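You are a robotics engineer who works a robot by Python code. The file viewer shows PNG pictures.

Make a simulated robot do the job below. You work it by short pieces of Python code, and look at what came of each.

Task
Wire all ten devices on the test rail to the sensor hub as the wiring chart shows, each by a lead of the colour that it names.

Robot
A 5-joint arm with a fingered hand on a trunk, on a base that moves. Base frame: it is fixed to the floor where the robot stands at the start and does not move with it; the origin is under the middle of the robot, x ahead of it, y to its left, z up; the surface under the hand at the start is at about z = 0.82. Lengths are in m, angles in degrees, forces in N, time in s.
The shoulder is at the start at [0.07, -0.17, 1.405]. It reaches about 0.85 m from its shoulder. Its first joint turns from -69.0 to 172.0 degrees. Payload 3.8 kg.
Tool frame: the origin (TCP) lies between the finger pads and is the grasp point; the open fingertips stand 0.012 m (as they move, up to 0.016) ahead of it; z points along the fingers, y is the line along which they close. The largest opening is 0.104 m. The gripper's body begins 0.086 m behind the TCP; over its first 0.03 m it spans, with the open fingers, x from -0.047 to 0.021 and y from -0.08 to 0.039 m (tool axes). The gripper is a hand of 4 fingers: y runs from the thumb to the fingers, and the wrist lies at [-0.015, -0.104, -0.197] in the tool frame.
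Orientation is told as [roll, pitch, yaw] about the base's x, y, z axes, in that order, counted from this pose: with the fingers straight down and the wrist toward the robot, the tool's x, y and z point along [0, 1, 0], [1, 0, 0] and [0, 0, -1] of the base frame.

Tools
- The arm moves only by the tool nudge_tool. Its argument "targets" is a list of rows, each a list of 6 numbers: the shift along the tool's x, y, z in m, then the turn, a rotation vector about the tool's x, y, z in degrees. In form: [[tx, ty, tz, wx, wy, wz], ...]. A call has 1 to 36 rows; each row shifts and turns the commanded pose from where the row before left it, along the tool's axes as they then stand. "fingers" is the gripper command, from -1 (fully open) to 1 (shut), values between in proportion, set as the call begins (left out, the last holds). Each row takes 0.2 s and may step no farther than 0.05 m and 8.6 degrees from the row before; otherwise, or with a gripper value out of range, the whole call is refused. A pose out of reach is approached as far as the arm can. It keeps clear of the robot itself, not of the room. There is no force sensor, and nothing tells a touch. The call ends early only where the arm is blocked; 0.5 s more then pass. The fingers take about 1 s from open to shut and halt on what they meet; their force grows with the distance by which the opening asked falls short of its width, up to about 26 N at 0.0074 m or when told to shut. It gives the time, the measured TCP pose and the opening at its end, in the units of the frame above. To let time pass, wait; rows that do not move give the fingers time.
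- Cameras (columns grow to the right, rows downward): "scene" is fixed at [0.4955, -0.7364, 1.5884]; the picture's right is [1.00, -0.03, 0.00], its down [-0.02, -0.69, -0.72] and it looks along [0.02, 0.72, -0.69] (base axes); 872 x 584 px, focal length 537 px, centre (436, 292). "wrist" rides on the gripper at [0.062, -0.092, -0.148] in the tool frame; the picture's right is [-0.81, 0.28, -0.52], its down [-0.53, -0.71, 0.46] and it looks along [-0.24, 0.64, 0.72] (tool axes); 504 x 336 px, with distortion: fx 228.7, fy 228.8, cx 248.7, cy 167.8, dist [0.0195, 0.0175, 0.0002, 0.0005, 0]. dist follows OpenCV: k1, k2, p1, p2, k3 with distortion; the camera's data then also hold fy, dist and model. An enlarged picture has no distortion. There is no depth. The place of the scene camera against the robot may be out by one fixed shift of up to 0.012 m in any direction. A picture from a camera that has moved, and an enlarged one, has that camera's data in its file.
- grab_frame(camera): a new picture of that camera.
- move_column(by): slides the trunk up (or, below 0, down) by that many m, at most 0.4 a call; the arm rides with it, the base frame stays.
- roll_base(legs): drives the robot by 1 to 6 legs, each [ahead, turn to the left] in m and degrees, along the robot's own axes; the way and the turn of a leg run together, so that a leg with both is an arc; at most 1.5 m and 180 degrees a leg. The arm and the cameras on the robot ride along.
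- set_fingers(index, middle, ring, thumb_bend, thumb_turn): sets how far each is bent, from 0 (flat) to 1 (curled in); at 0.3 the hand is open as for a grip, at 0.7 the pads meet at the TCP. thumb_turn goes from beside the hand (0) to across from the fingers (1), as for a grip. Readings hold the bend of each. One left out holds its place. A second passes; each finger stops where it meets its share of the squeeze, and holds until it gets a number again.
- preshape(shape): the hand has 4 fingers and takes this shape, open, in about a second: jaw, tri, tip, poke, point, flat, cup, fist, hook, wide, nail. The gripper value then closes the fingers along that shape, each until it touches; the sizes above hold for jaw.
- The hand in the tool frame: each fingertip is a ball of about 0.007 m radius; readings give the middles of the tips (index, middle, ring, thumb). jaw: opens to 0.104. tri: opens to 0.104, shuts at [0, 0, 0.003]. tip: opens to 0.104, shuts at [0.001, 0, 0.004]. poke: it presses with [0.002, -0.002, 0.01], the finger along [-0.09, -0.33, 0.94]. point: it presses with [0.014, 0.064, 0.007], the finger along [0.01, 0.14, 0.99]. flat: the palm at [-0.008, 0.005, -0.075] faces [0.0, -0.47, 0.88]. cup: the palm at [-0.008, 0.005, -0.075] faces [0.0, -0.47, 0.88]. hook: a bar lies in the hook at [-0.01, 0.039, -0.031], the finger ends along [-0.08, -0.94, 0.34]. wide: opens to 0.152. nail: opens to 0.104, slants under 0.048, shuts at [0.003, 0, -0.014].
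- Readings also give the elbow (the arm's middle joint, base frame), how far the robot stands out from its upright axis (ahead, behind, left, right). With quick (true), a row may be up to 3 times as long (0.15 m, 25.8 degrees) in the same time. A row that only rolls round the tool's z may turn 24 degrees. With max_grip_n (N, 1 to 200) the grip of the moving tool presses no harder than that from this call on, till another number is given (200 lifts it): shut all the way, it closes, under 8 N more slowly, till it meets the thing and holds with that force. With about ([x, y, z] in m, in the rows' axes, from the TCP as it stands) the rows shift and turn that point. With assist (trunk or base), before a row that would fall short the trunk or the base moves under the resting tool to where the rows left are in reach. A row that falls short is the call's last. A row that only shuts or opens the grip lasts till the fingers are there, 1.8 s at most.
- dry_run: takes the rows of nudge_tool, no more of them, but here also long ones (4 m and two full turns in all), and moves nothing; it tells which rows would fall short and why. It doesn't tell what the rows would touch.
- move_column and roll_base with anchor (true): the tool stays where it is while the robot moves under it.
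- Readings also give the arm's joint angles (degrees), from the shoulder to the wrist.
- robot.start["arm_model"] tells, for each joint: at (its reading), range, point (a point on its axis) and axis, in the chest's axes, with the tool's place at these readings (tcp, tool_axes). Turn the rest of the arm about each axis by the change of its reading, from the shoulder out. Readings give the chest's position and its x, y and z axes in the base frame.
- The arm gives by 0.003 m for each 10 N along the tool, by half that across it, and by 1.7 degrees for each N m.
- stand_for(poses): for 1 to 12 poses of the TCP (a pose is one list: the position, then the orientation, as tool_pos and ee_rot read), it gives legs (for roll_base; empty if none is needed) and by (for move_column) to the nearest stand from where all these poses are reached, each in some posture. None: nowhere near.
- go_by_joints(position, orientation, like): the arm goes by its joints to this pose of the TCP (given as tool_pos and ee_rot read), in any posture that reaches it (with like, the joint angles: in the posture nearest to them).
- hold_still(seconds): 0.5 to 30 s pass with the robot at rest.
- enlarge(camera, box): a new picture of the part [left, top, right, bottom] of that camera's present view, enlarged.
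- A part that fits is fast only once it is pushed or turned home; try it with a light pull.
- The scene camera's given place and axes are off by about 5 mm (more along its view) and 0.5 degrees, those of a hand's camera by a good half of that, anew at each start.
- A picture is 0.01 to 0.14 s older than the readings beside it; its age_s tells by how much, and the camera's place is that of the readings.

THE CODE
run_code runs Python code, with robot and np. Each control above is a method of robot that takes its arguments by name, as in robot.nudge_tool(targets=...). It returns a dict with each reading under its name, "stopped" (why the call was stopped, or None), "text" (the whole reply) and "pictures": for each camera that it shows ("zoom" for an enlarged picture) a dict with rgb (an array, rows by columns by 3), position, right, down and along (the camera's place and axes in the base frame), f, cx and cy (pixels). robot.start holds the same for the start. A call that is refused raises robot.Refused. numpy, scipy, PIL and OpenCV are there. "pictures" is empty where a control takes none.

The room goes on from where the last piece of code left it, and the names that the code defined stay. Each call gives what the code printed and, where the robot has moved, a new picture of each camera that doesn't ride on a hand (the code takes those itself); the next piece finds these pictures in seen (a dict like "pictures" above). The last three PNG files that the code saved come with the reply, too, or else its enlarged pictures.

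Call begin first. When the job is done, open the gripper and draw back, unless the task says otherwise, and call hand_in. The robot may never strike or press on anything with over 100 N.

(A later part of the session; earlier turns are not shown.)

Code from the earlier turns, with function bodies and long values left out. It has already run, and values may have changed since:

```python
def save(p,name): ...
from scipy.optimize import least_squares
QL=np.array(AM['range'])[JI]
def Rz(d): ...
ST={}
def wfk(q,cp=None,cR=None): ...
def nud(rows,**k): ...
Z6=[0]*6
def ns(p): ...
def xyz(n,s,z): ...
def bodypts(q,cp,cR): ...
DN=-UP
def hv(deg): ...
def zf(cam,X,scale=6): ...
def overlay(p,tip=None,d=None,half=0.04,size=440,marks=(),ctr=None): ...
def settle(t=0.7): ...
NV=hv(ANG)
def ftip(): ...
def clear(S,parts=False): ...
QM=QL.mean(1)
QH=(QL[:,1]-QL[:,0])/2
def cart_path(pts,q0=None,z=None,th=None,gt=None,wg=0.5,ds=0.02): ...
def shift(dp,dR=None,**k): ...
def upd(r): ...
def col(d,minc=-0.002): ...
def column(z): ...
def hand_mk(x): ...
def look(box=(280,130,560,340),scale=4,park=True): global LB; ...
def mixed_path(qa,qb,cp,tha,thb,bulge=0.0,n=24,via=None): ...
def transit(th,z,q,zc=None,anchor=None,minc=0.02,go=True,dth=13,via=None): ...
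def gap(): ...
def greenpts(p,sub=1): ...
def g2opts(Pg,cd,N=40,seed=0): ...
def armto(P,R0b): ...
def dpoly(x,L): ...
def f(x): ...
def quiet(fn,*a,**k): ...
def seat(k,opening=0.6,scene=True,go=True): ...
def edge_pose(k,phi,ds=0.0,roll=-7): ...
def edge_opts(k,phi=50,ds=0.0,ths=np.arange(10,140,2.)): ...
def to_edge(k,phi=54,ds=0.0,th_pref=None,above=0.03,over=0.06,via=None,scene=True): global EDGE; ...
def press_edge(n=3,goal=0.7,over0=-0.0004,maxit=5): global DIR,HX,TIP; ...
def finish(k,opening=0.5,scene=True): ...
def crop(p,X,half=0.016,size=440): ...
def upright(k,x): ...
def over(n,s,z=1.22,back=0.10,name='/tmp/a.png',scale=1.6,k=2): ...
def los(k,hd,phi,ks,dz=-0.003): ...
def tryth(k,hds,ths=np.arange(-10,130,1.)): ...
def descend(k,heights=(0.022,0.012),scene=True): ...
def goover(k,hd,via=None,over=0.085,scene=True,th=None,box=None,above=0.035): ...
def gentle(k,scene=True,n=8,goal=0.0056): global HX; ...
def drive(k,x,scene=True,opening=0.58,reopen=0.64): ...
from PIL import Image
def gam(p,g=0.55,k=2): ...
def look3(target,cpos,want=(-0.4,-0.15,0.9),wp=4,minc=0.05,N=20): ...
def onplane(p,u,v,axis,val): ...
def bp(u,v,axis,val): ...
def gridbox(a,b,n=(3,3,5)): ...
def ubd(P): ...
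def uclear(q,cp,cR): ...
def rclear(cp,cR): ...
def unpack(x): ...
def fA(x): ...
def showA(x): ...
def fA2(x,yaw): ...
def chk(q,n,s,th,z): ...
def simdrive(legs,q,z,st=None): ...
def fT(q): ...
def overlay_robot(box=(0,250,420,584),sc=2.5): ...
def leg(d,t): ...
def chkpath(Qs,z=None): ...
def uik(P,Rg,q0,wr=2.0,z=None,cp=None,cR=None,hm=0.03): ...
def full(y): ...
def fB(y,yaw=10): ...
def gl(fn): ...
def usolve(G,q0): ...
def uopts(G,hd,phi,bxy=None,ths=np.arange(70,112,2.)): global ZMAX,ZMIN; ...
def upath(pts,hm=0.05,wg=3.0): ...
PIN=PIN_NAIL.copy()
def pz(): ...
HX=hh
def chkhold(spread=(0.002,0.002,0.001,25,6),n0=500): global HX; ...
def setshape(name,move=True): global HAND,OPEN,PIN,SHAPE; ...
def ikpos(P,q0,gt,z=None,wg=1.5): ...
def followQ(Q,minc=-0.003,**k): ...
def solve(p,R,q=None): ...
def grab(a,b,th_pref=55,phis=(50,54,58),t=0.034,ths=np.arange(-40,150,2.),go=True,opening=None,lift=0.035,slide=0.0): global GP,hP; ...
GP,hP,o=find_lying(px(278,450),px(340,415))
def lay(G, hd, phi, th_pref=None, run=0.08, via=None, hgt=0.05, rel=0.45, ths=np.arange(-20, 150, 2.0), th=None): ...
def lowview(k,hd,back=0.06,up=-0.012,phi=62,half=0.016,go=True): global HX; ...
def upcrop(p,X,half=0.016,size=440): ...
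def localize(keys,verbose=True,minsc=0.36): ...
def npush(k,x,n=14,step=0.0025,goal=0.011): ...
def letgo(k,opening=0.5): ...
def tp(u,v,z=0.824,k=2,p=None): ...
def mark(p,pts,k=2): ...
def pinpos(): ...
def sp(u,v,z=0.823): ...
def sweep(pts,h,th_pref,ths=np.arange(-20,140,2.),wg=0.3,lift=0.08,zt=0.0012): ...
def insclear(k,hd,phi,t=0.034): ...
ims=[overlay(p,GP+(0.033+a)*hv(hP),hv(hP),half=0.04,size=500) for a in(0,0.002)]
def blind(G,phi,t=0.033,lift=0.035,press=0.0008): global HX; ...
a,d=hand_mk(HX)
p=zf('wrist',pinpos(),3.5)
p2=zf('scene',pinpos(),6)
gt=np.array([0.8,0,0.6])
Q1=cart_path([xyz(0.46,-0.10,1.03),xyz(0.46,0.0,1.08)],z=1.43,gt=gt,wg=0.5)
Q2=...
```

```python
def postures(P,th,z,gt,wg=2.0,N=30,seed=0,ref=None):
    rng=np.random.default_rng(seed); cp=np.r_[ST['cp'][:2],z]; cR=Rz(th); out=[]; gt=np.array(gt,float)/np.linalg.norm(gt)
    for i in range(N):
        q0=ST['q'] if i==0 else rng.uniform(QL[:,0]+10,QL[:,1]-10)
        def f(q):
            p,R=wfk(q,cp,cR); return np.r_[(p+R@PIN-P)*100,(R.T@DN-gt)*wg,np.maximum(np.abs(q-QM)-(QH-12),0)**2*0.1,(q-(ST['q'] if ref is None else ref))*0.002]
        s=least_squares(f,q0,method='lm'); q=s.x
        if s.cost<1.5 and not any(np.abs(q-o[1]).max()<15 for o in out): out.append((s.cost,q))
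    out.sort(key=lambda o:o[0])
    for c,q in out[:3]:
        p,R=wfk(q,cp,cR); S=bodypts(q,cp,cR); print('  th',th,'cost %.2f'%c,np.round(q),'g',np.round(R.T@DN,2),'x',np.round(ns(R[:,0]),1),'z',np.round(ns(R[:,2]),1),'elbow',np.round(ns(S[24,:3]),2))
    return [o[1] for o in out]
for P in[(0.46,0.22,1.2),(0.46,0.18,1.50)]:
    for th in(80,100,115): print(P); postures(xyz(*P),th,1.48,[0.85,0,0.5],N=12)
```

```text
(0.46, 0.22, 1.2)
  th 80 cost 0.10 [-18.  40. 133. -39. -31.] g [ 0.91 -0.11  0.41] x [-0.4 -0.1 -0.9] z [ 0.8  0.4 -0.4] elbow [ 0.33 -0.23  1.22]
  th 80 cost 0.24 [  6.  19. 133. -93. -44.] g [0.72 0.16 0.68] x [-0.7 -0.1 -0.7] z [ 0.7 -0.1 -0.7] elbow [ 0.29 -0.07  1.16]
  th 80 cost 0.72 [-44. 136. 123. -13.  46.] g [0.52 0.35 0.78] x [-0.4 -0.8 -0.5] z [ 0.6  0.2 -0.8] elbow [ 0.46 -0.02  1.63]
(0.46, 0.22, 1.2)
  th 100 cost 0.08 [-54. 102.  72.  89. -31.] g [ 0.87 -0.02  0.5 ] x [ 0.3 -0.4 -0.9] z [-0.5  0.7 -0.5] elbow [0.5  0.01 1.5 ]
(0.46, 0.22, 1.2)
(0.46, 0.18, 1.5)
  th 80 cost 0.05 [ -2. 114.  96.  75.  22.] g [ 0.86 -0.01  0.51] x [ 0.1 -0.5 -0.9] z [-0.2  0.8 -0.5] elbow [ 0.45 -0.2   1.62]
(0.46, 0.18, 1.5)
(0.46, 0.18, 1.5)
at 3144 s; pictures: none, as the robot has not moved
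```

```python
def showQ(Q,z,th0,th1,step=4):
    cp=np.r_[ST['cp'][:2],z]
    for i in list(range(0,len(Q)-1,step))+[len(Q)-1]:
        t=th0+(th1-th0)*i/(len(Q)-1); p,R=wfk(Q[i],cp,Rz(t)); S=bodypts(Q[i],cp,Rz(t)); print('  ',i,round(t),np.round(ns(p),2),np.round(Q[i]),'g',np.round(R.T@DN,2),'x',np.round(ns(R[:,0]),1),'clear %.2f'%clear(S).min())
qa=[q for q in postures(xyz(0.46,0.18,1.17),78,1.48,[0.2,0.1,1],wg=1.0,N=20,ref=np.array([-44,110,123,-13,70.]))][0]
Qa=mixed_path(ST['q'].copy(),qa,np.r_[ST['cp'][:2],1.48],50,78,0,24,via=xyz(0.47,-0.02,0)); showQ(Qa,1.48,50,78)
Qb=cart_path([xyz(0.46,0.2,1.3),xyz(0.46,0.18,1.42),xyz(0.46,0.12,1.51)],q0=qa,z=1.48,th=78,gt=np.array([0.7,0,0.7]),wg=1.0); showQ(Qb,1.48,78,78,3)
```

```text
th 78 cost 0.00 [-48. 132. 121. -13.  91.] g [0.19 0.11 0.97] x [-1.  -0.2 -0.2] z [ 0.2 -0.1 -1. ] elbow [ 0.48 -0.05  1.61]
  th 78 cost 0.05 [   6.   23.  131. -103.   18.] g [ 0.21 -0.04  0.98] x [-0.6  0.7 -0.2] z [ 0.2 -0.1 -1. ] elbow [ 0.31 -0.1   1.17]
  th 78 cost 0.19 [-22.  50. 133. -44.  36.] g [ 0.22 -0.47  0.85] x [-0.9  0.4 -0.2] z [ 0.4  0.4 -0.9] elbow [ 0.36 -0.26  1.27]
   0 50 [ 0.45 -0.2   1.02] [-48.  67. 121. -40. 110.] g [-0.34  0.04  0.94] x [0.1 0.9 0.3] clear 0.21
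   4 55 [ 0.46 -0.14  1.05] [-50.  77. 123. -36. 107.] g [-0.28  0.02  0.96] x [-0.2  0.9  0.3] clear 0.21
   8 59 [ 0.47 -0.08  1.07] [-52.  88. 125. -32. 104.] g [-0.21 -0.    0.98] x [-0.5  0.8  0.2] clear 0.23
   12 64 [ 0.47 -0.02  1.09] [-51.  99. 125. -28. 100.] g [-0.12 -0.01  0.99] x [-0.8  0.6  0.1] clear 0.25
   16 69 [0.47 0.05 1.11] [-50. 110. 125. -23.  97.] g [-0.03 -0.    1.  ] x [-0.9  0.4  0. ] clear 0.27
   20 73 [0.47 0.11 1.13] [-49. 120. 123. -18.  94.] g [0.08 0.04 1.  ] x [-1.   0.1 -0.1] clear 0.30
   24 78 [0.47 0.18 1.16] [-48. 132. 121. -13.  91.] g [0.19 0.11 0.97] x [-1.  -0.2 -0.2] clear 0.32
  wp [0.465 0.225 1.289] err 0.028 [-25. 113. 136. -29.  63.] g [ 0.57 -0.22  0.79] clear 0.331 lim 8
  wp [0.476 0.256 1.408] err 0.078 [ -9. 114. 137. -29.  66.] g [ 0.68 -0.38  0.63] clear 0.373 lim 7
  wp [0.525 0.238 1.522] err 0.136 [  5. 105. 138. -46.  65.] g [ 0.65 -0.65  0.39] clear 0.389 lim 6
   0 78 [0.46 0.18 1.17] [-45. 130. 127. -24.  82.] g [0.35 0.09 0.93] x [-0.9 -0.2 -0.4] clear 0.33
   3 78 [0.46 0.19 1.23] [-35. 117. 135. -33.  66.] g [ 0.51 -0.07  0.86] x [-0.8 -0.2 -0.5] clear 0.36
   6 78 [0.47 0.22 1.27] [-27. 112. 136. -30.  62.] g [ 0.56 -0.19  0.81] x [-0.8 -0.2 -0.6] clear 0.37
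   9 78 [0.47 0.24 1.32] [-21. 113. 136. -29.  64.] g [ 0.6  -0.27  0.76] x [-0.8 -0.1 -0.6] clear 0.37
   12 78 [0.47 0.25 1.37] [-14. 114. 137. -29.  65.] g [ 0.64 -0.34  0.69] x [-0.8 -0.1 -0.6] clear 0.38
   15 78 [0.48 0.26 1.42] [ -7. 113. 137. -31.  66.] g [ 0.68 -0.42  0.6 ] x [-0.7  0.  -0.7] clear 0.39
   18 78 [0.5  0.25 1.48] [ -0. 109. 137. -38.  65.] g [ 0.68 -0.55  0.48] x [-0.7  0.2 -0.7] clear 0.39
   20 78 [0.52 0.24 1.52] [  5. 105. 138. -46.  65.] g [ 0.65 -0.65  0.39] x [-0.6  0.4 -0.6] clear 0.39
at 3144 s; pictures: none, as the robot has not moved
```

```python
transit(59,1.39,Qa[8],1.39,minc=0.02); transit(70,1.48,Qa[17],1.48,minc=0.02); settle(0.5); print(gap(),ns(ST['p']))
qb=postures(xyz(0.46,0.16,1.51),78,1.48,[0.85,0,0.5],N=14,ref=np.array([-2,114,96,75,22.]))[0]
Qb=mixed_path(qa,qb,np.r_[ST['cp'][:2],1.48],78,78,0,24); showQ(Qb,1.48,78,78,3)
```

```text
transit: zc 1.390 turns 1 clear 0.120 far 0.00 n 0.45..0.47 s -0.21..-0.08 z 0.93..0.98
 transit: zc 1.480 turns 1 clear 0.228 far 0.00 n 0.46..0.47 s -0.09..0.06 z 1.07..1.12
25.3 [0.4709 0.0636 1.1186]
  th 78 cost 0.00 [ -0. 114.  96.  76.  23.] g [0.86 0.   0.51] x [ 0.1 -0.5 -0.9] z [-0.2  0.8 -0.5] elbow [ 0.44 -0.21  1.62]
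   0 78 [0.47 0.18 1.16] [-48. 132. 121. -13.  91.] g [0.19 0.11 0.97] x [-1.  -0.2 -0.2] clear 0.32
   3 78 [0.46 0.2  1.2 ] [-40. 125. 118.   1.  82.] g [ 0.15 -0.03  0.99] x [-0.9 -0.3 -0.2] clear 0.35
   6 78 [0.46 0.2  1.24] [-34. 121. 110.  24.  75.] g [ 0.09 -0.15  0.99] x [-0.8 -0.5 -0.1] clear 0.33
   9 78 [0.46 0.19 1.29] [-30. 120. 105.  42.  69.] g [ 0.11 -0.23  0.97] x [-0.7 -0.7 -0.1] clear 0.30
   12 78 [0.46 0.19 1.33] [-24. 119. 102.  53.  61.] g [ 0.23 -0.29  0.93] x [-0.6 -0.8 -0.2] clear 0.29
   15 78 [0.46 0.18 1.37] [-19. 117. 100.  62.  52.] g [ 0.39 -0.3   0.87] x [-0.4 -0.8 -0.4] clear 0.28
   18 78 [0.46 0.18 1.42] [-13. 116.  98.  68.  43.] g [ 0.57 -0.26  0.78] x [-0.3 -0.8 -0.6] clear 0.27
   21 78 [0.46 0.18 1.46] [ -6. 115.  97.  73.  33.] g [ 0.73 -0.16  0.66] x [-0.1 -0.7 -0.7] clear 0.27
   24 78 [0.46 0.17 1.5 ] [ -0. 114.  96.  76.  23.] g [0.86 0.   0.51] x [ 0.1 -0.5 -0.9] clear 0.27
at 3158 s; pictures: scene
```

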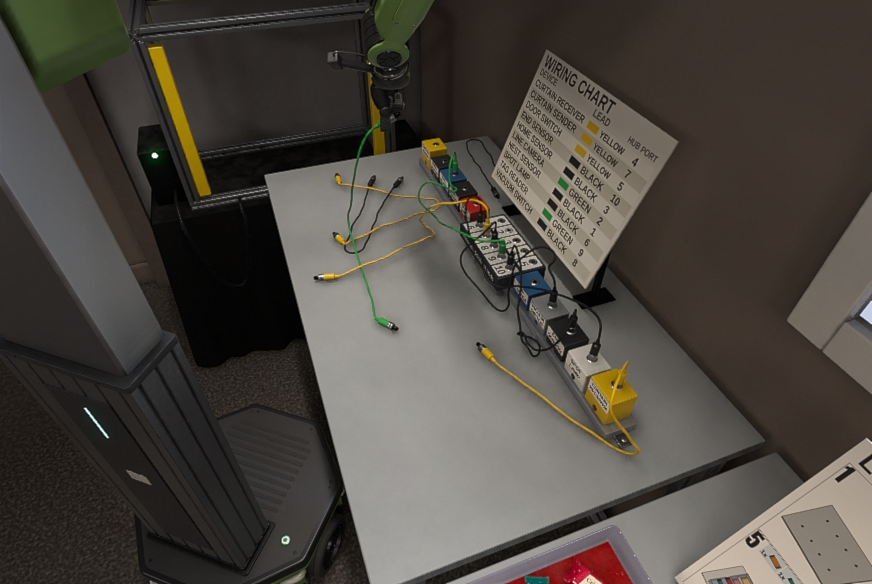

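```python
transit(96,1.48,qa,1.48,minc=0.02); settle(0.5); print(gap(),ns(ST['p'])); look((280,130,520,350),4,park=False); Image.open('/tmp/a.png').save('/tmp/b.png')
followQ(Qb[1:13],step=0.012); settle(0.5); print(gap(),ns(ST['p'])); look((280,130,520,350),4,park=False)
```

```text
transit: zc 1.480 turns 3 clear 0.266 far 0.00 n 0.36..0.47 s 0.06..0.32 z 1.12..1.16
26.0 [0.3692 0.3177 1.1591]
24.8 [0.36   0.3223 1.332 ]
at 3172 s; pictures: scene, b.png, a.png
```

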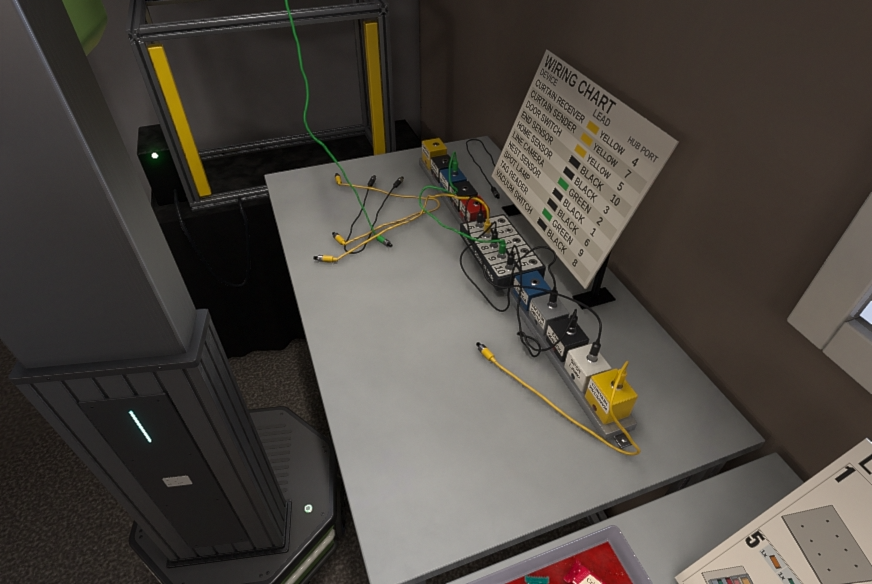

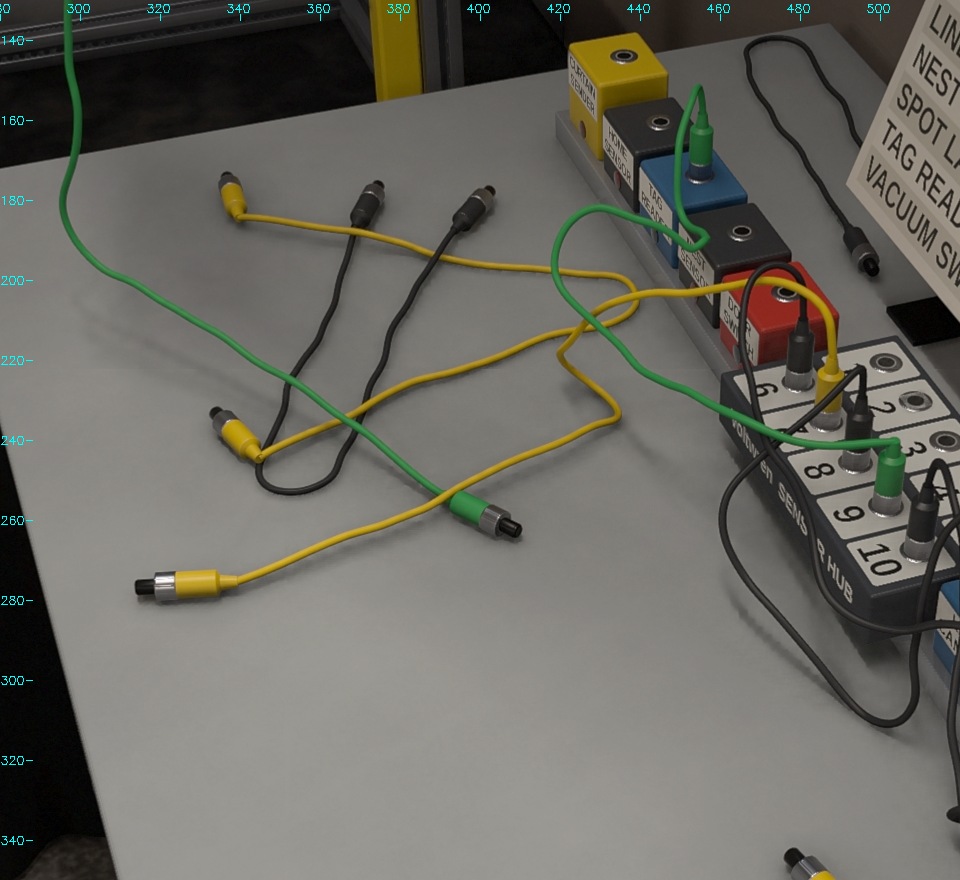

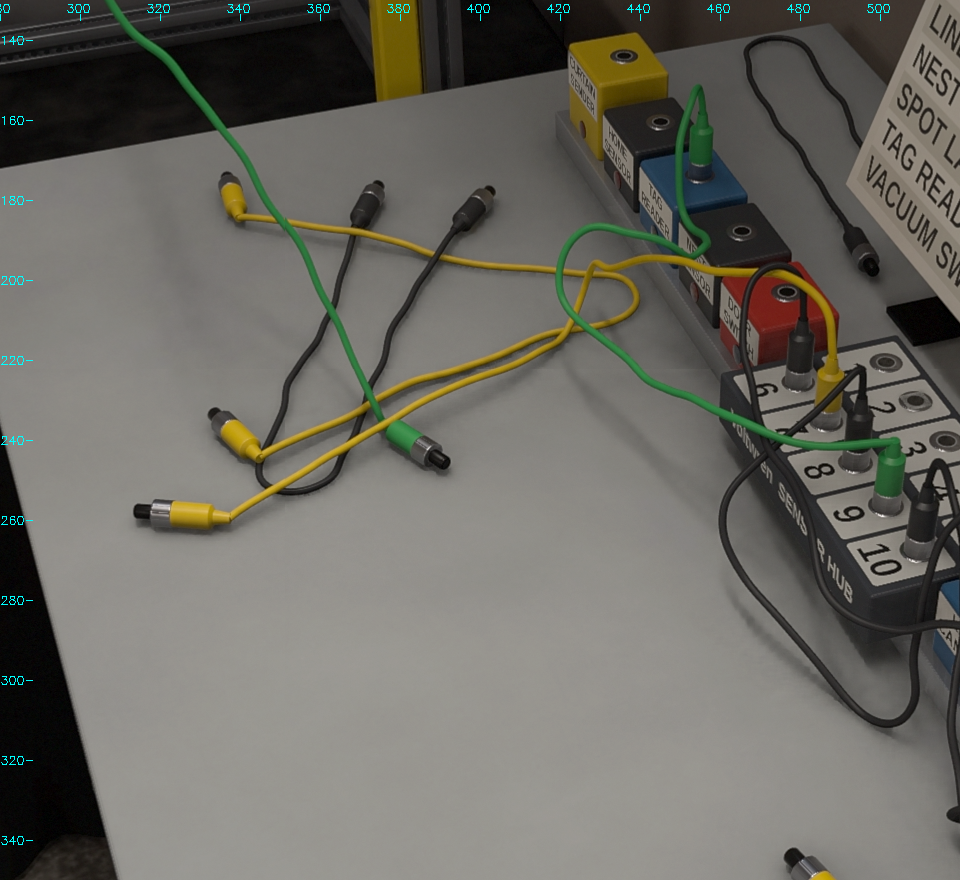

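```python
upd(robot.roll_base(legs=[[0,-11]])); followQ(Qb[13:16],step=0.012); upd(robot.roll_base(legs=[[0,-9]])); followQ(Qb[16:],step=0.012); settle(1.5); print(gap(),ns(ST['p']),ST['th']); look((280,130,520,350),4,park=False)
```

```text
25.7 [0.466  0.1552 1.5083] 75.97765344493209
at 3182 s; pictures: scene, a.png
```

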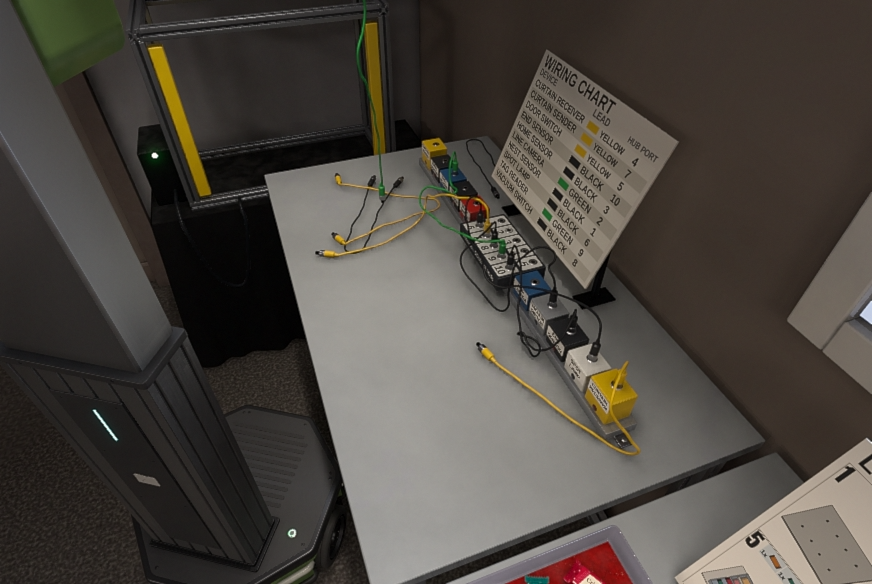

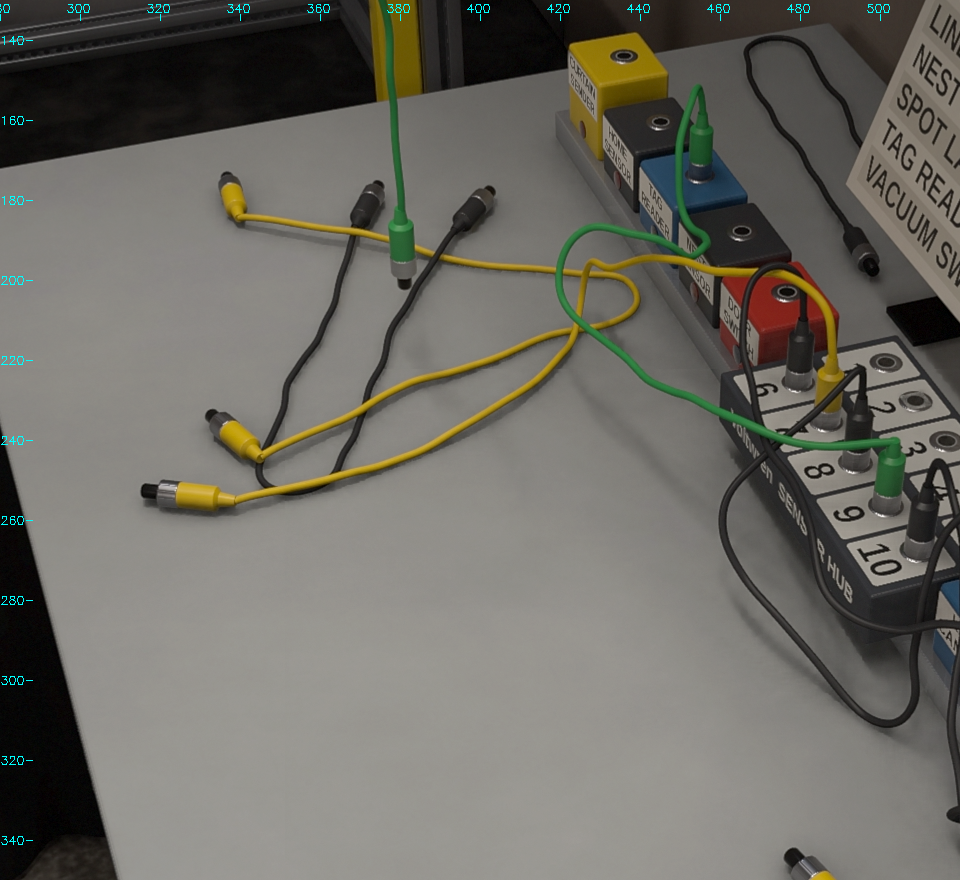

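```python
KF=[((0.45,0.01,1.49),58,1.46,[0.85,0,0.5]),((0.45,-0.12,1.38),45,1.40,[0.8,0,0.6]),((0.46,-0.30,1.22),35,1.40,[0.5,0,0.85]),((0.46,-0.45,1.05),28,1.38,[0.1,0,1]),((0.39,-0.52,0.88),25,1.33,[-0.3,0,0.95])]
qk=[]; ref=ST['q'].copy()
for P,th,z,g in KF:
    print(P); ref=postures(xyz(*P),th,z,g,wg=1.0,N=12,ref=ref)[0]; qk.append(ref)
```

```text
(0.45, 0.01, 1.49)
  th 58 cost 0.00 [  4. 114. 108.  69.  25.] g [0.86 0.   0.51] x [-0.1 -0.5 -0.9] z [ 0.1  0.9 -0.5] elbow [ 0.35 -0.37  1.6 ]
  th 58 cost 0.54 [ 40.  31.  82. 104.  74.] g [ 0.78 -0.51 -0.37] x [-0.6 -0.2 -0.8] z [-0.7  0.6  0.4] elbow [ 0.41 -0.14  1.25]
(0.45, -0.12, 1.38)
  th 45 cost 0.00 [ -9. 119. 102.  81.  13.] g [ 0.8  -0.01  0.6 ] x [-0.1 -0.6 -0.8] z [ 0.1  0.8 -0.6] elbow [ 0.3  -0.42  1.56]
  th 45 cost 0.62 [ 27.  40.  85. 103.  60.] g [ 0.76 -0.54 -0.35] x [-0.6  0.  -0.8] z [-0.4  0.9  0.3] elbow [ 0.35 -0.31  1.18]
(0.46, -0.3, 1.22)
  th 35 cost 0.05 [-47. 123.  77.  96.  -1.] g [ 0.58 -0.26  0.77] x [-0.4 -0.7 -0.6] z [ 0.   0.6 -0.8] elbow [ 0.33 -0.43  1.51]
(0.46, -0.45, 1.05)
  th 28 cost 0.01 [-54. 111.  77.  52.  47.] g [ 0.12 -0.04  0.99] x [-1.   0.1 -0.1] z [ 0.1  0.  -1. ] elbow [ 0.25 -0.5   1.43]
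  th 28 cost 0.13 [  -3.   48.  118. -103.   68.] g [ 0.16 -0.19  0.97] x [ 0.8  0.6 -0.2] z [-0.  -0.2 -1. ] elbow [ 0.14 -0.46  1.15]
  th 28 cost 0.13 [-41.  90. 124. -65. 101.] g [ 0.19 -0.3   0.93] x [ 0.4  0.9 -0.2] z [ 0.2 -0.3 -0.9] elbow [ 0.15 -0.54  1.36]
(0.39, -0.52, 0.88)
  th 25 cost 0.02 [-46.  76.  89.   0. 103.] g [-0.3  -0.06  0.95] x [0.2 0.9 0.3] z [ 0.1  0.3 -1. ] elbow [ 0.07 -0.55  1.25]
  th 25 cost 0.39 [  -3.   35.   95. -104. -161.] g [-0.59  0.51  0.62] x [-0.2 -0.8  0.6] z [ 0.5 -0.6 -0.6] elbow [ 0.11 -0.41  1.05]
  th 25 cost 0.43 [  48.   30.   13. -104. -116.] g [-0.68  0.47  0.56] x [-0.7 -0.   0.7] z [-0.5 -0.7 -0.6] elbow [ 0.33 -0.36  1.16]
at 3182 s; pictures: none, as the robot has not moved
```

```python
def glide(th,z,q,n=3):
    # arm, trunk and base turn in n interleaved stages
    q0,z0,t0=ST['q'].copy(),ST['cp'][2],ST['th']
    for i in range(1,n+1):
        f=i/n; t=t0+(th-t0)*f; qq=q0+(q-q0)*f; zz=z0+(z-z0)*f
        assert min(clear(bodypts(qq,np.r_[ST['cp'][:2],zz],Rz(u))).min() for u in(ST['th'],t))>0.01
        if abs(t-ST['th'])>1.5: upd(robot.roll_base(legs=[[0,float(t-ST['th'])]]))
        if zz>ST['cp'][2]+0.003: column(zz)
        followQ([ST['q']+(qq-ST['q'])*u for u in np.linspace(0,1,5)[1:]],step=0.015)
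        if zz<ST['cp'][2]-0.003: column(zz)
glide(58,1.46,qk[0],1); settle(1.0); print(ns(pinpos())); glide(45,1.40,qk[1],3); print(ns(pinpos())); look((280,130,640,480),3,park=False); Image.open('/tmp/a.png').save('/tmp/b.png')
glide(35,1.40,qk[2],3); print(ns(pinpos()),gap()); look((280,130,640,480),3,park=False)
```

```text
[0.452  0.0082 1.4896]
[ 0.4498 -0.1218  1.3797]
[ 0.4612 -0.3005  1.2197] 24.6
at 3213 s; pictures: scene, b.png, a.png
```

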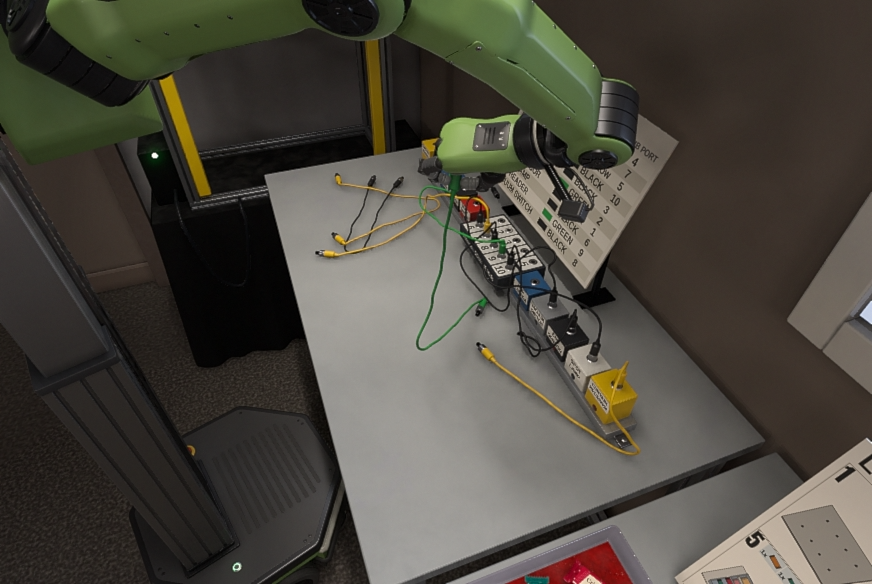

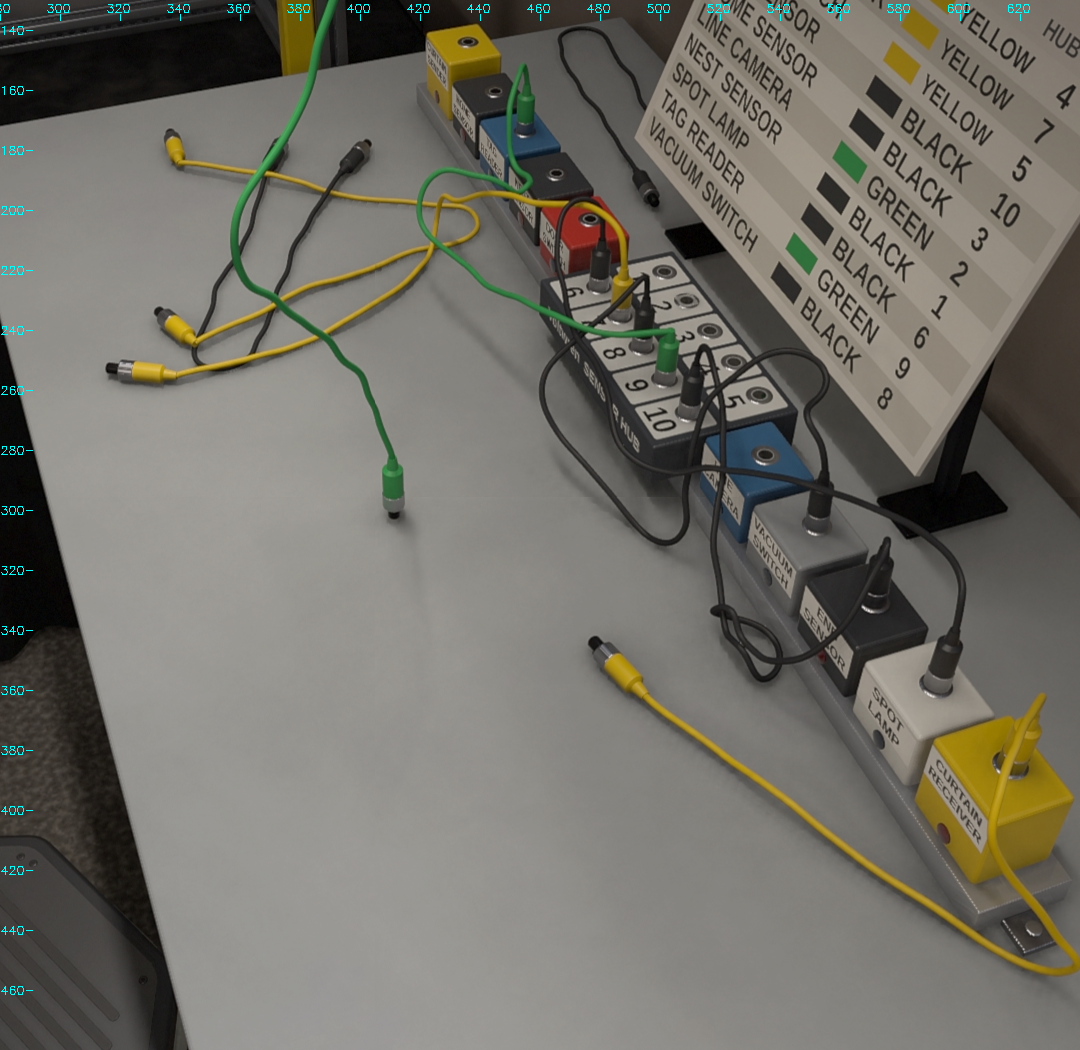

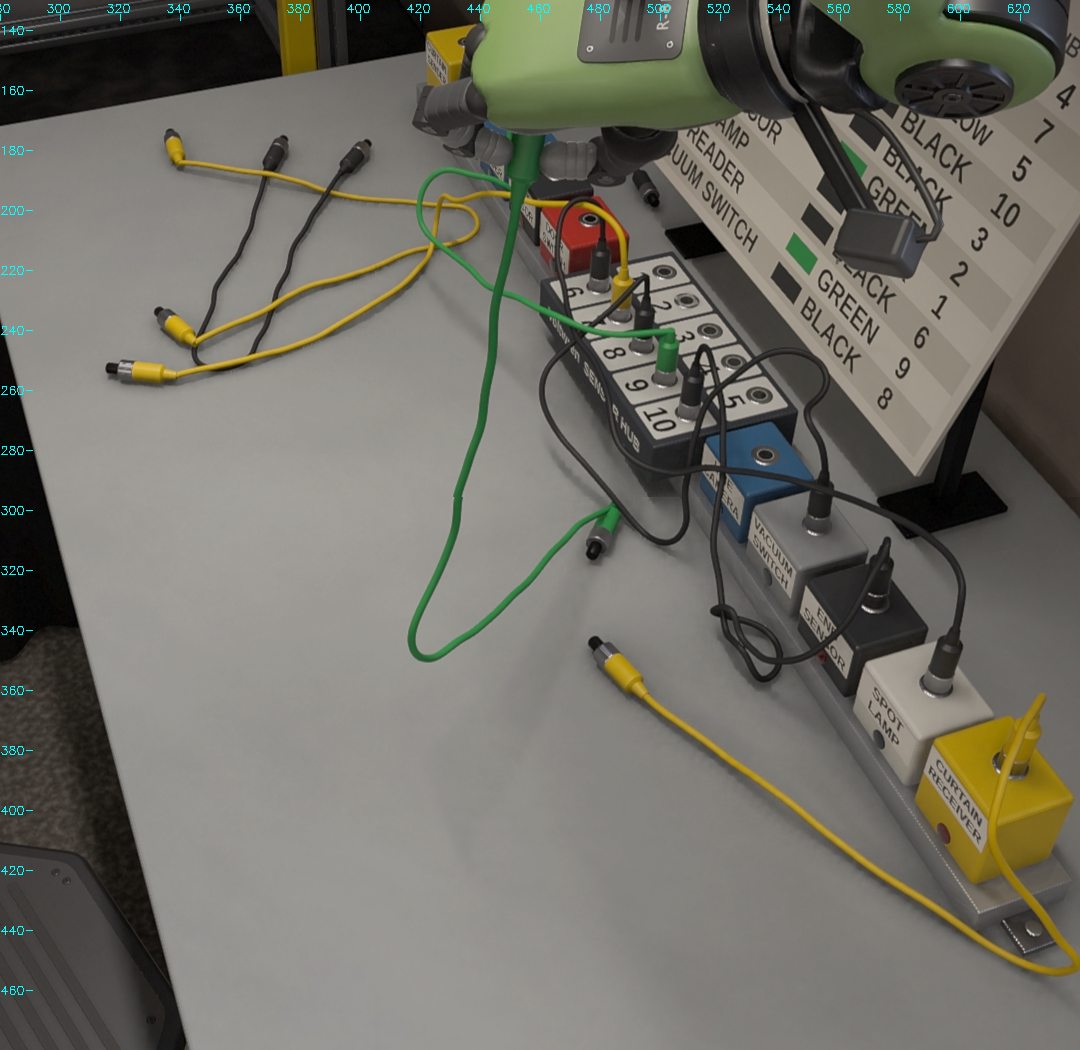

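```python
glide(42,1.48,qk[1],3); glide(62,1.48,qk[0],2); settle(2.0); print(ns(pinpos())); look((280,130,640,480),3,park=False)
KF=[((0.44,0.03,1.445),60,1.43,[0.85,0,0.5]),((0.43,-0.12,1.41),45,1.41,[0.8,0,0.6]),((0.42,-0.27,1.34),33,1.41,[0.7,0,0.7]),((0.41,-0.42,1.20),22,1.40,[0.45,0,0.9]),((0.40,-0.52,1.03),20,1.38,[0.1,0,1]),((0.39,-0.54,0.88),22,1.33,[-0.3,0,0.95])]
qk=[]; ref=ST['q'].copy()
for P,th,z,g in KF:
    print(P); ref=postures(xyz(*P),th,z,g,wg=1.0,N=3,ref=ref)[0]; qk.append(ref)
```

```text
[0.4462 0.0407 1.5102]
(0.44, 0.03, 1.445)
  th 60 cost 0.00 [  2. 114. 110.  68.  23.] g [ 0.86 -0.    0.51] x [-0.  -0.5 -0.9] z [ 0.   0.9 -0.5] elbow [ 0.37 -0.35  1.57]
  th 60 cost 0.57 [ 37.  29.  83. 104.  73.] g [ 0.76 -0.52 -0.39] x [-0.6 -0.3 -0.8] z [-0.7  0.5  0.4] elbow [ 0.41 -0.13  1.21]
(0.43, -0.12, 1.41)
  th 45 cost 0.00 [ -4. 119. 105.  84.  15.] g [ 0.8  -0.01  0.6 ] x [-0.1 -0.6 -0.8] z [ 0.1  0.8 -0.6] elbow [ 0.29 -0.42  1.57]
  th 45 cost 0.54 [ 30.  41.  89. 103.  65.] g [ 0.81 -0.52 -0.28] x [-0.6 -0.1 -0.8] z [-0.5  0.8  0.3] elbow [ 0.36 -0.31  1.2 ]
(0.42, -0.27, 1.34)
  th 33 cost 0.02 [-29. 125.  88. 103.  -5.] g [ 0.76 -0.17  0.62] x [-0.2 -0.6 -0.8] z [-0.   0.8 -0.6] elbow [ 0.28 -0.44  1.57]
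(0.41, -0.42, 1.2)
  th 22 cost 0.03 [-51. 125.  73.  93.   1.] g [ 0.51 -0.21  0.84] x [-0.6 -0.6 -0.5] z [ 0.2  0.5 -0.8] elbow [ 0.25 -0.49  1.5 ]
(0.4, -0.52, 1.03)
  th 20 cost 0.01 [-54. 109.  80.  43.  52.] g [ 0.13 -0.01  0.99] x [-0.9  0.4 -0.1] z [ 0.1 -0.  -1. ] elbow [ 0.17 -0.54  1.42]
(0.39, -0.54, 0.88)
  th 22 cost 0.02 [-39.  69.  92. -12. 104.] g [-0.33 -0.13  0.93] x [0.4 0.8 0.3] z [ 0.3  0.2 -0.9] elbow [ 0.03 -0.54  1.22]
at 3233 s; pictures: scene, a.png
```

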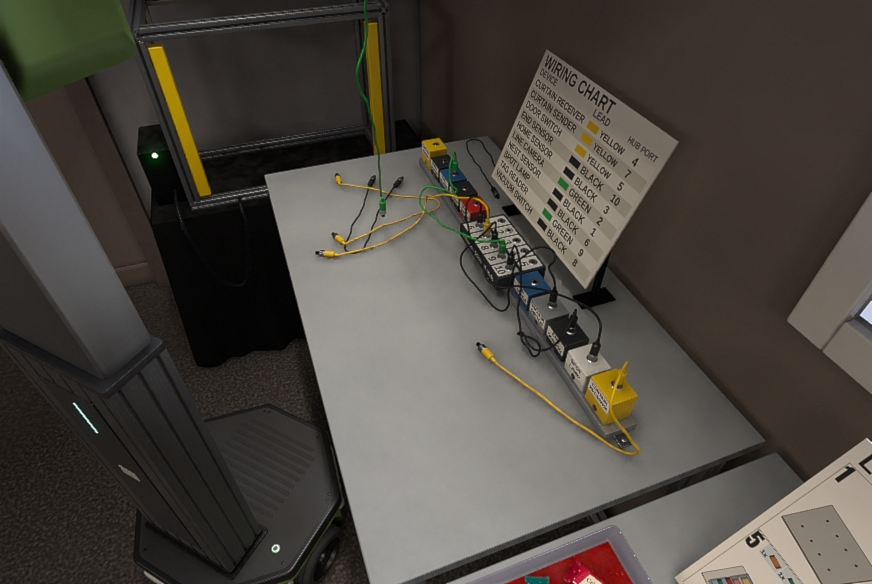

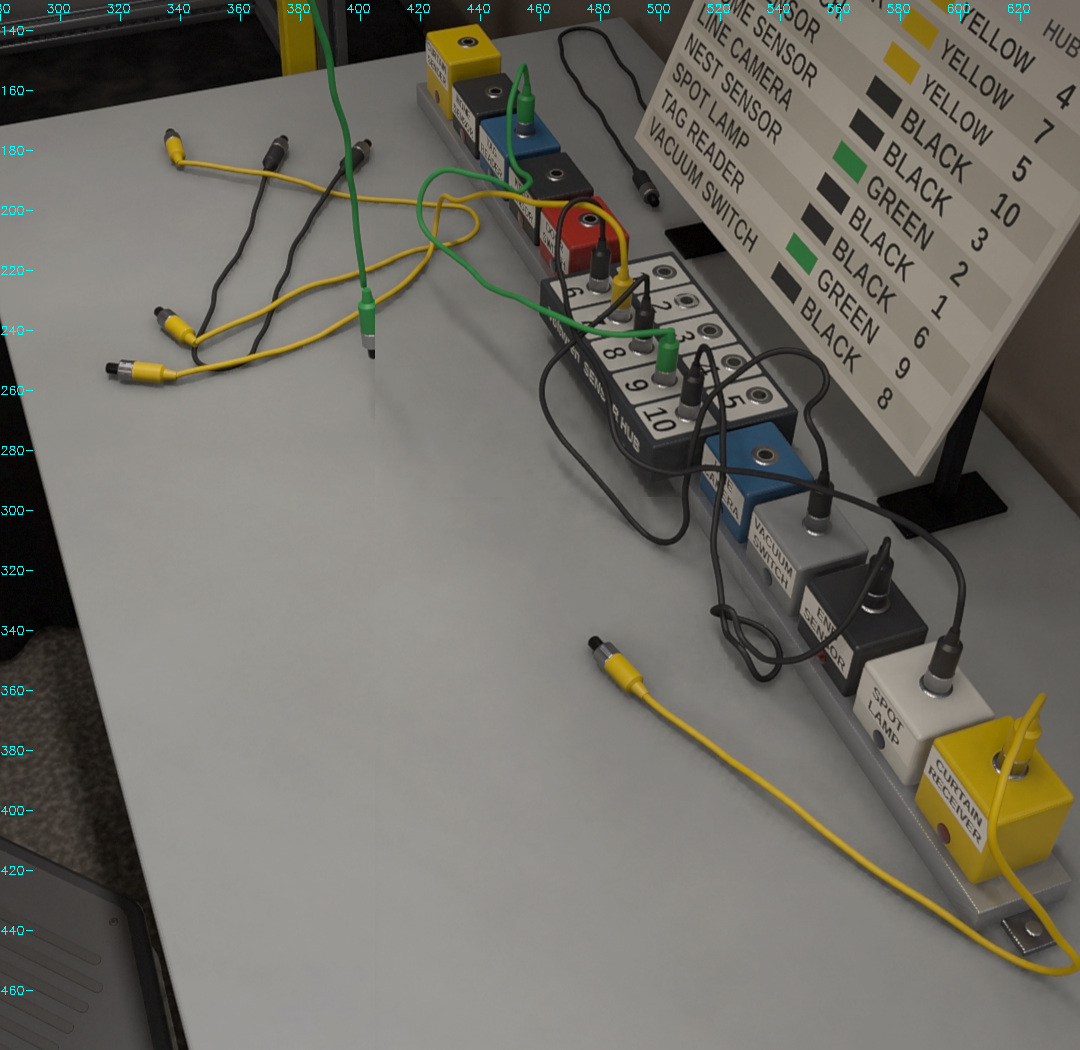

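```python
settle(4); glide(60,1.43,qk[0],1); settle(1.0); col(-0.008); look((300,160,560,420),3,park=False); i1=np.array(Image.open('/tmp/a.png')); print(ns(pinpos()))
glide(45,1.41,qk[1],4); look((300,160,560,420),3,park=False); i2=np.array(Image.open('/tmp/a.png')); save(np.hstack([i1,i2]),'/tmp/a.png')
```

```text
[0.4406 0.0283 1.4351]
at 3257 s; pictures: scene, a.png
```

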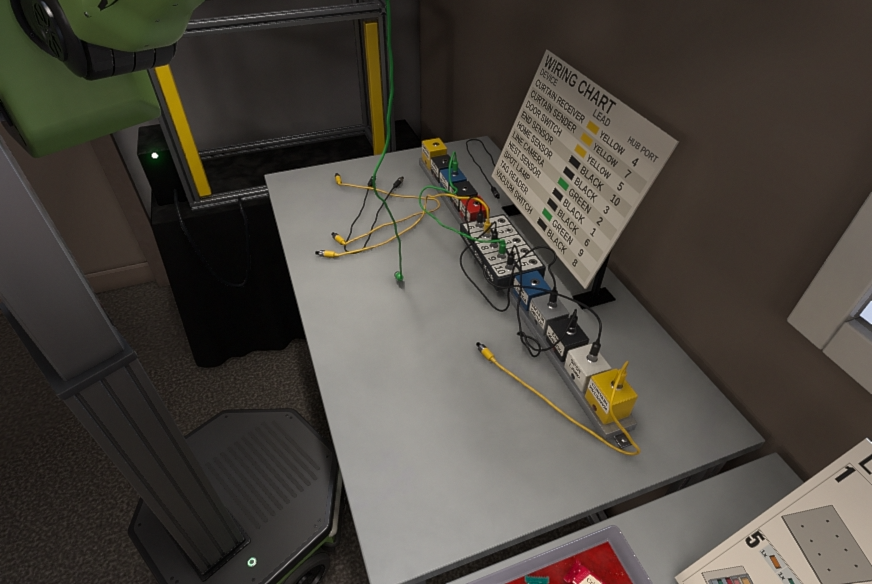

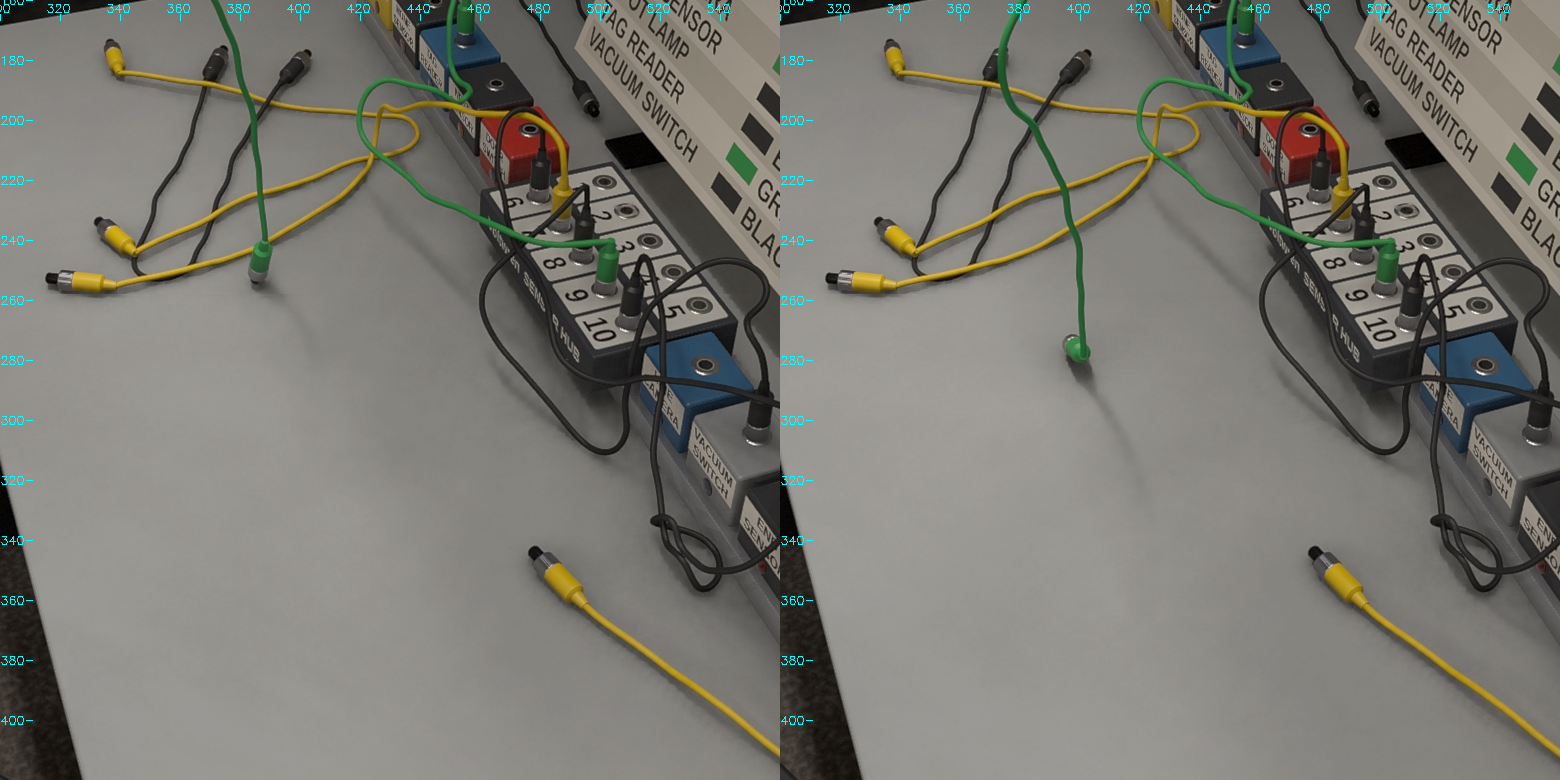

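```python
glide(33,1.41,qk[2],4); glide(22,1.40,qk[3],4); print(ns(pinpos()),gap()); look((300,200,640,540),3,park=False)
```

```text
[ 0.4096 -0.4209  1.2014] 24.6
at 3278 s; pictures: scene, a.png
```

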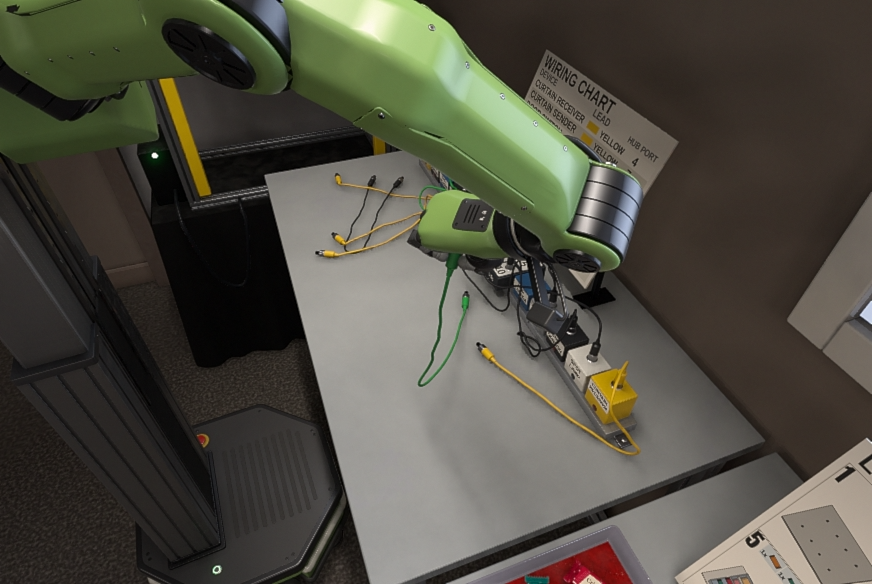

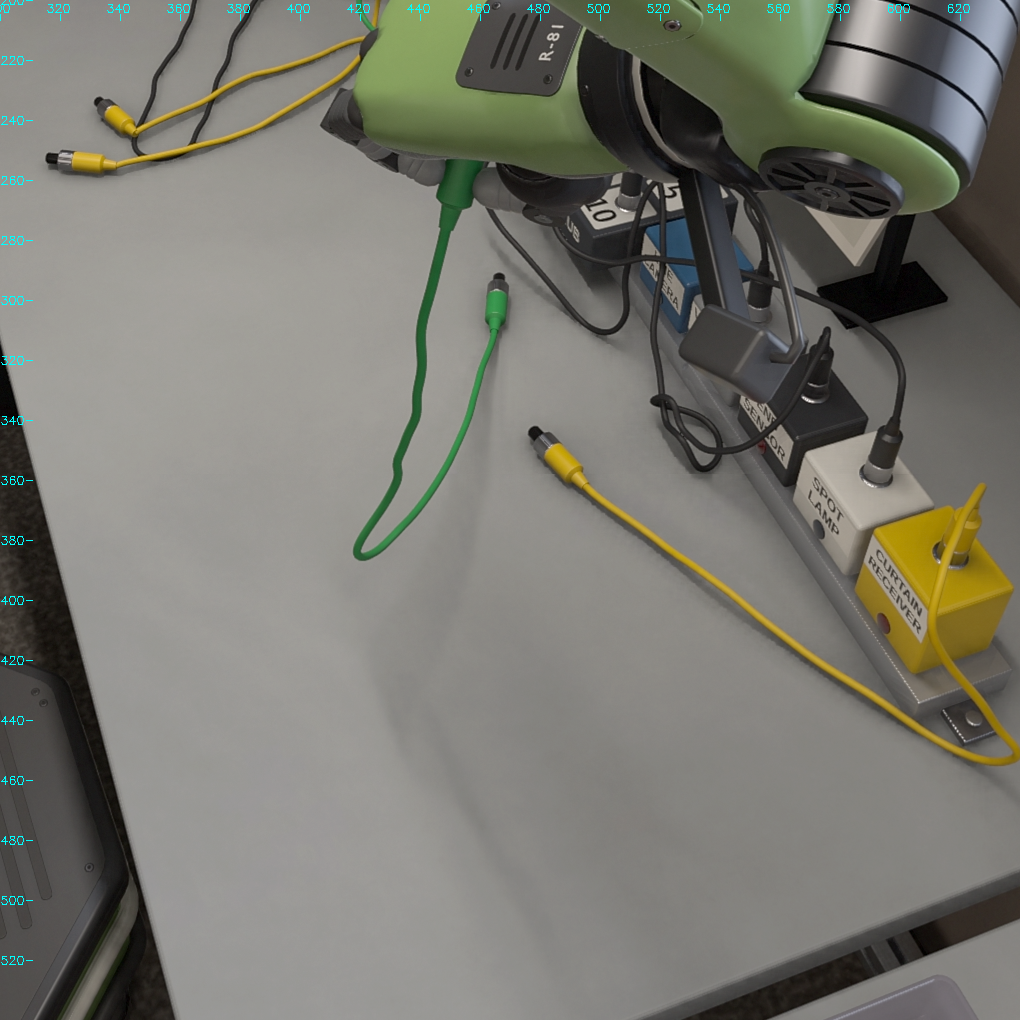

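```python
q5=postures(xyz(0.38,-0.52,1.03),20,1.38,[0.1,0,1],wg=1.0,N=1,ref=ST['q'])[0]; glide(20,1.38,q5,3)
q6=postures(xyz(0.37,-0.53,0.88),22,1.33,[-0.2,0,0.98],wg=1.0,N=1,ref=ST['q'])[0]; glide(22,1.33,q6,3); print(ns(pinpos()),gap())
p=robot.grab_frame(camera='wrist')['pictures']['wrist']; save(mark(p,[],k=2),'/tmp/b.png'); look((300,200,640,584),3,park=False)
```

```text
th 20 cost 0.01 [-54. 106.  78.  50.  46.] g [ 0.12 -0.08  0.99] x [-0.9  0.3 -0.1] z [ 0.1  0.  -1. ] elbow [ 0.16 -0.55  1.41]
  th 22 cost 0.02 [-45.  75.  93.  -6.  96.] g [-0.21 -0.1   0.97] x [0.2 1.  0.2] z [ 0.1  0.2 -1. ] elbow [ 0.04 -0.55  1.25]
[ 0.3706 -0.5304  0.8813] 25.7
at 3298 s; pictures: scene, b.png, a.png
```

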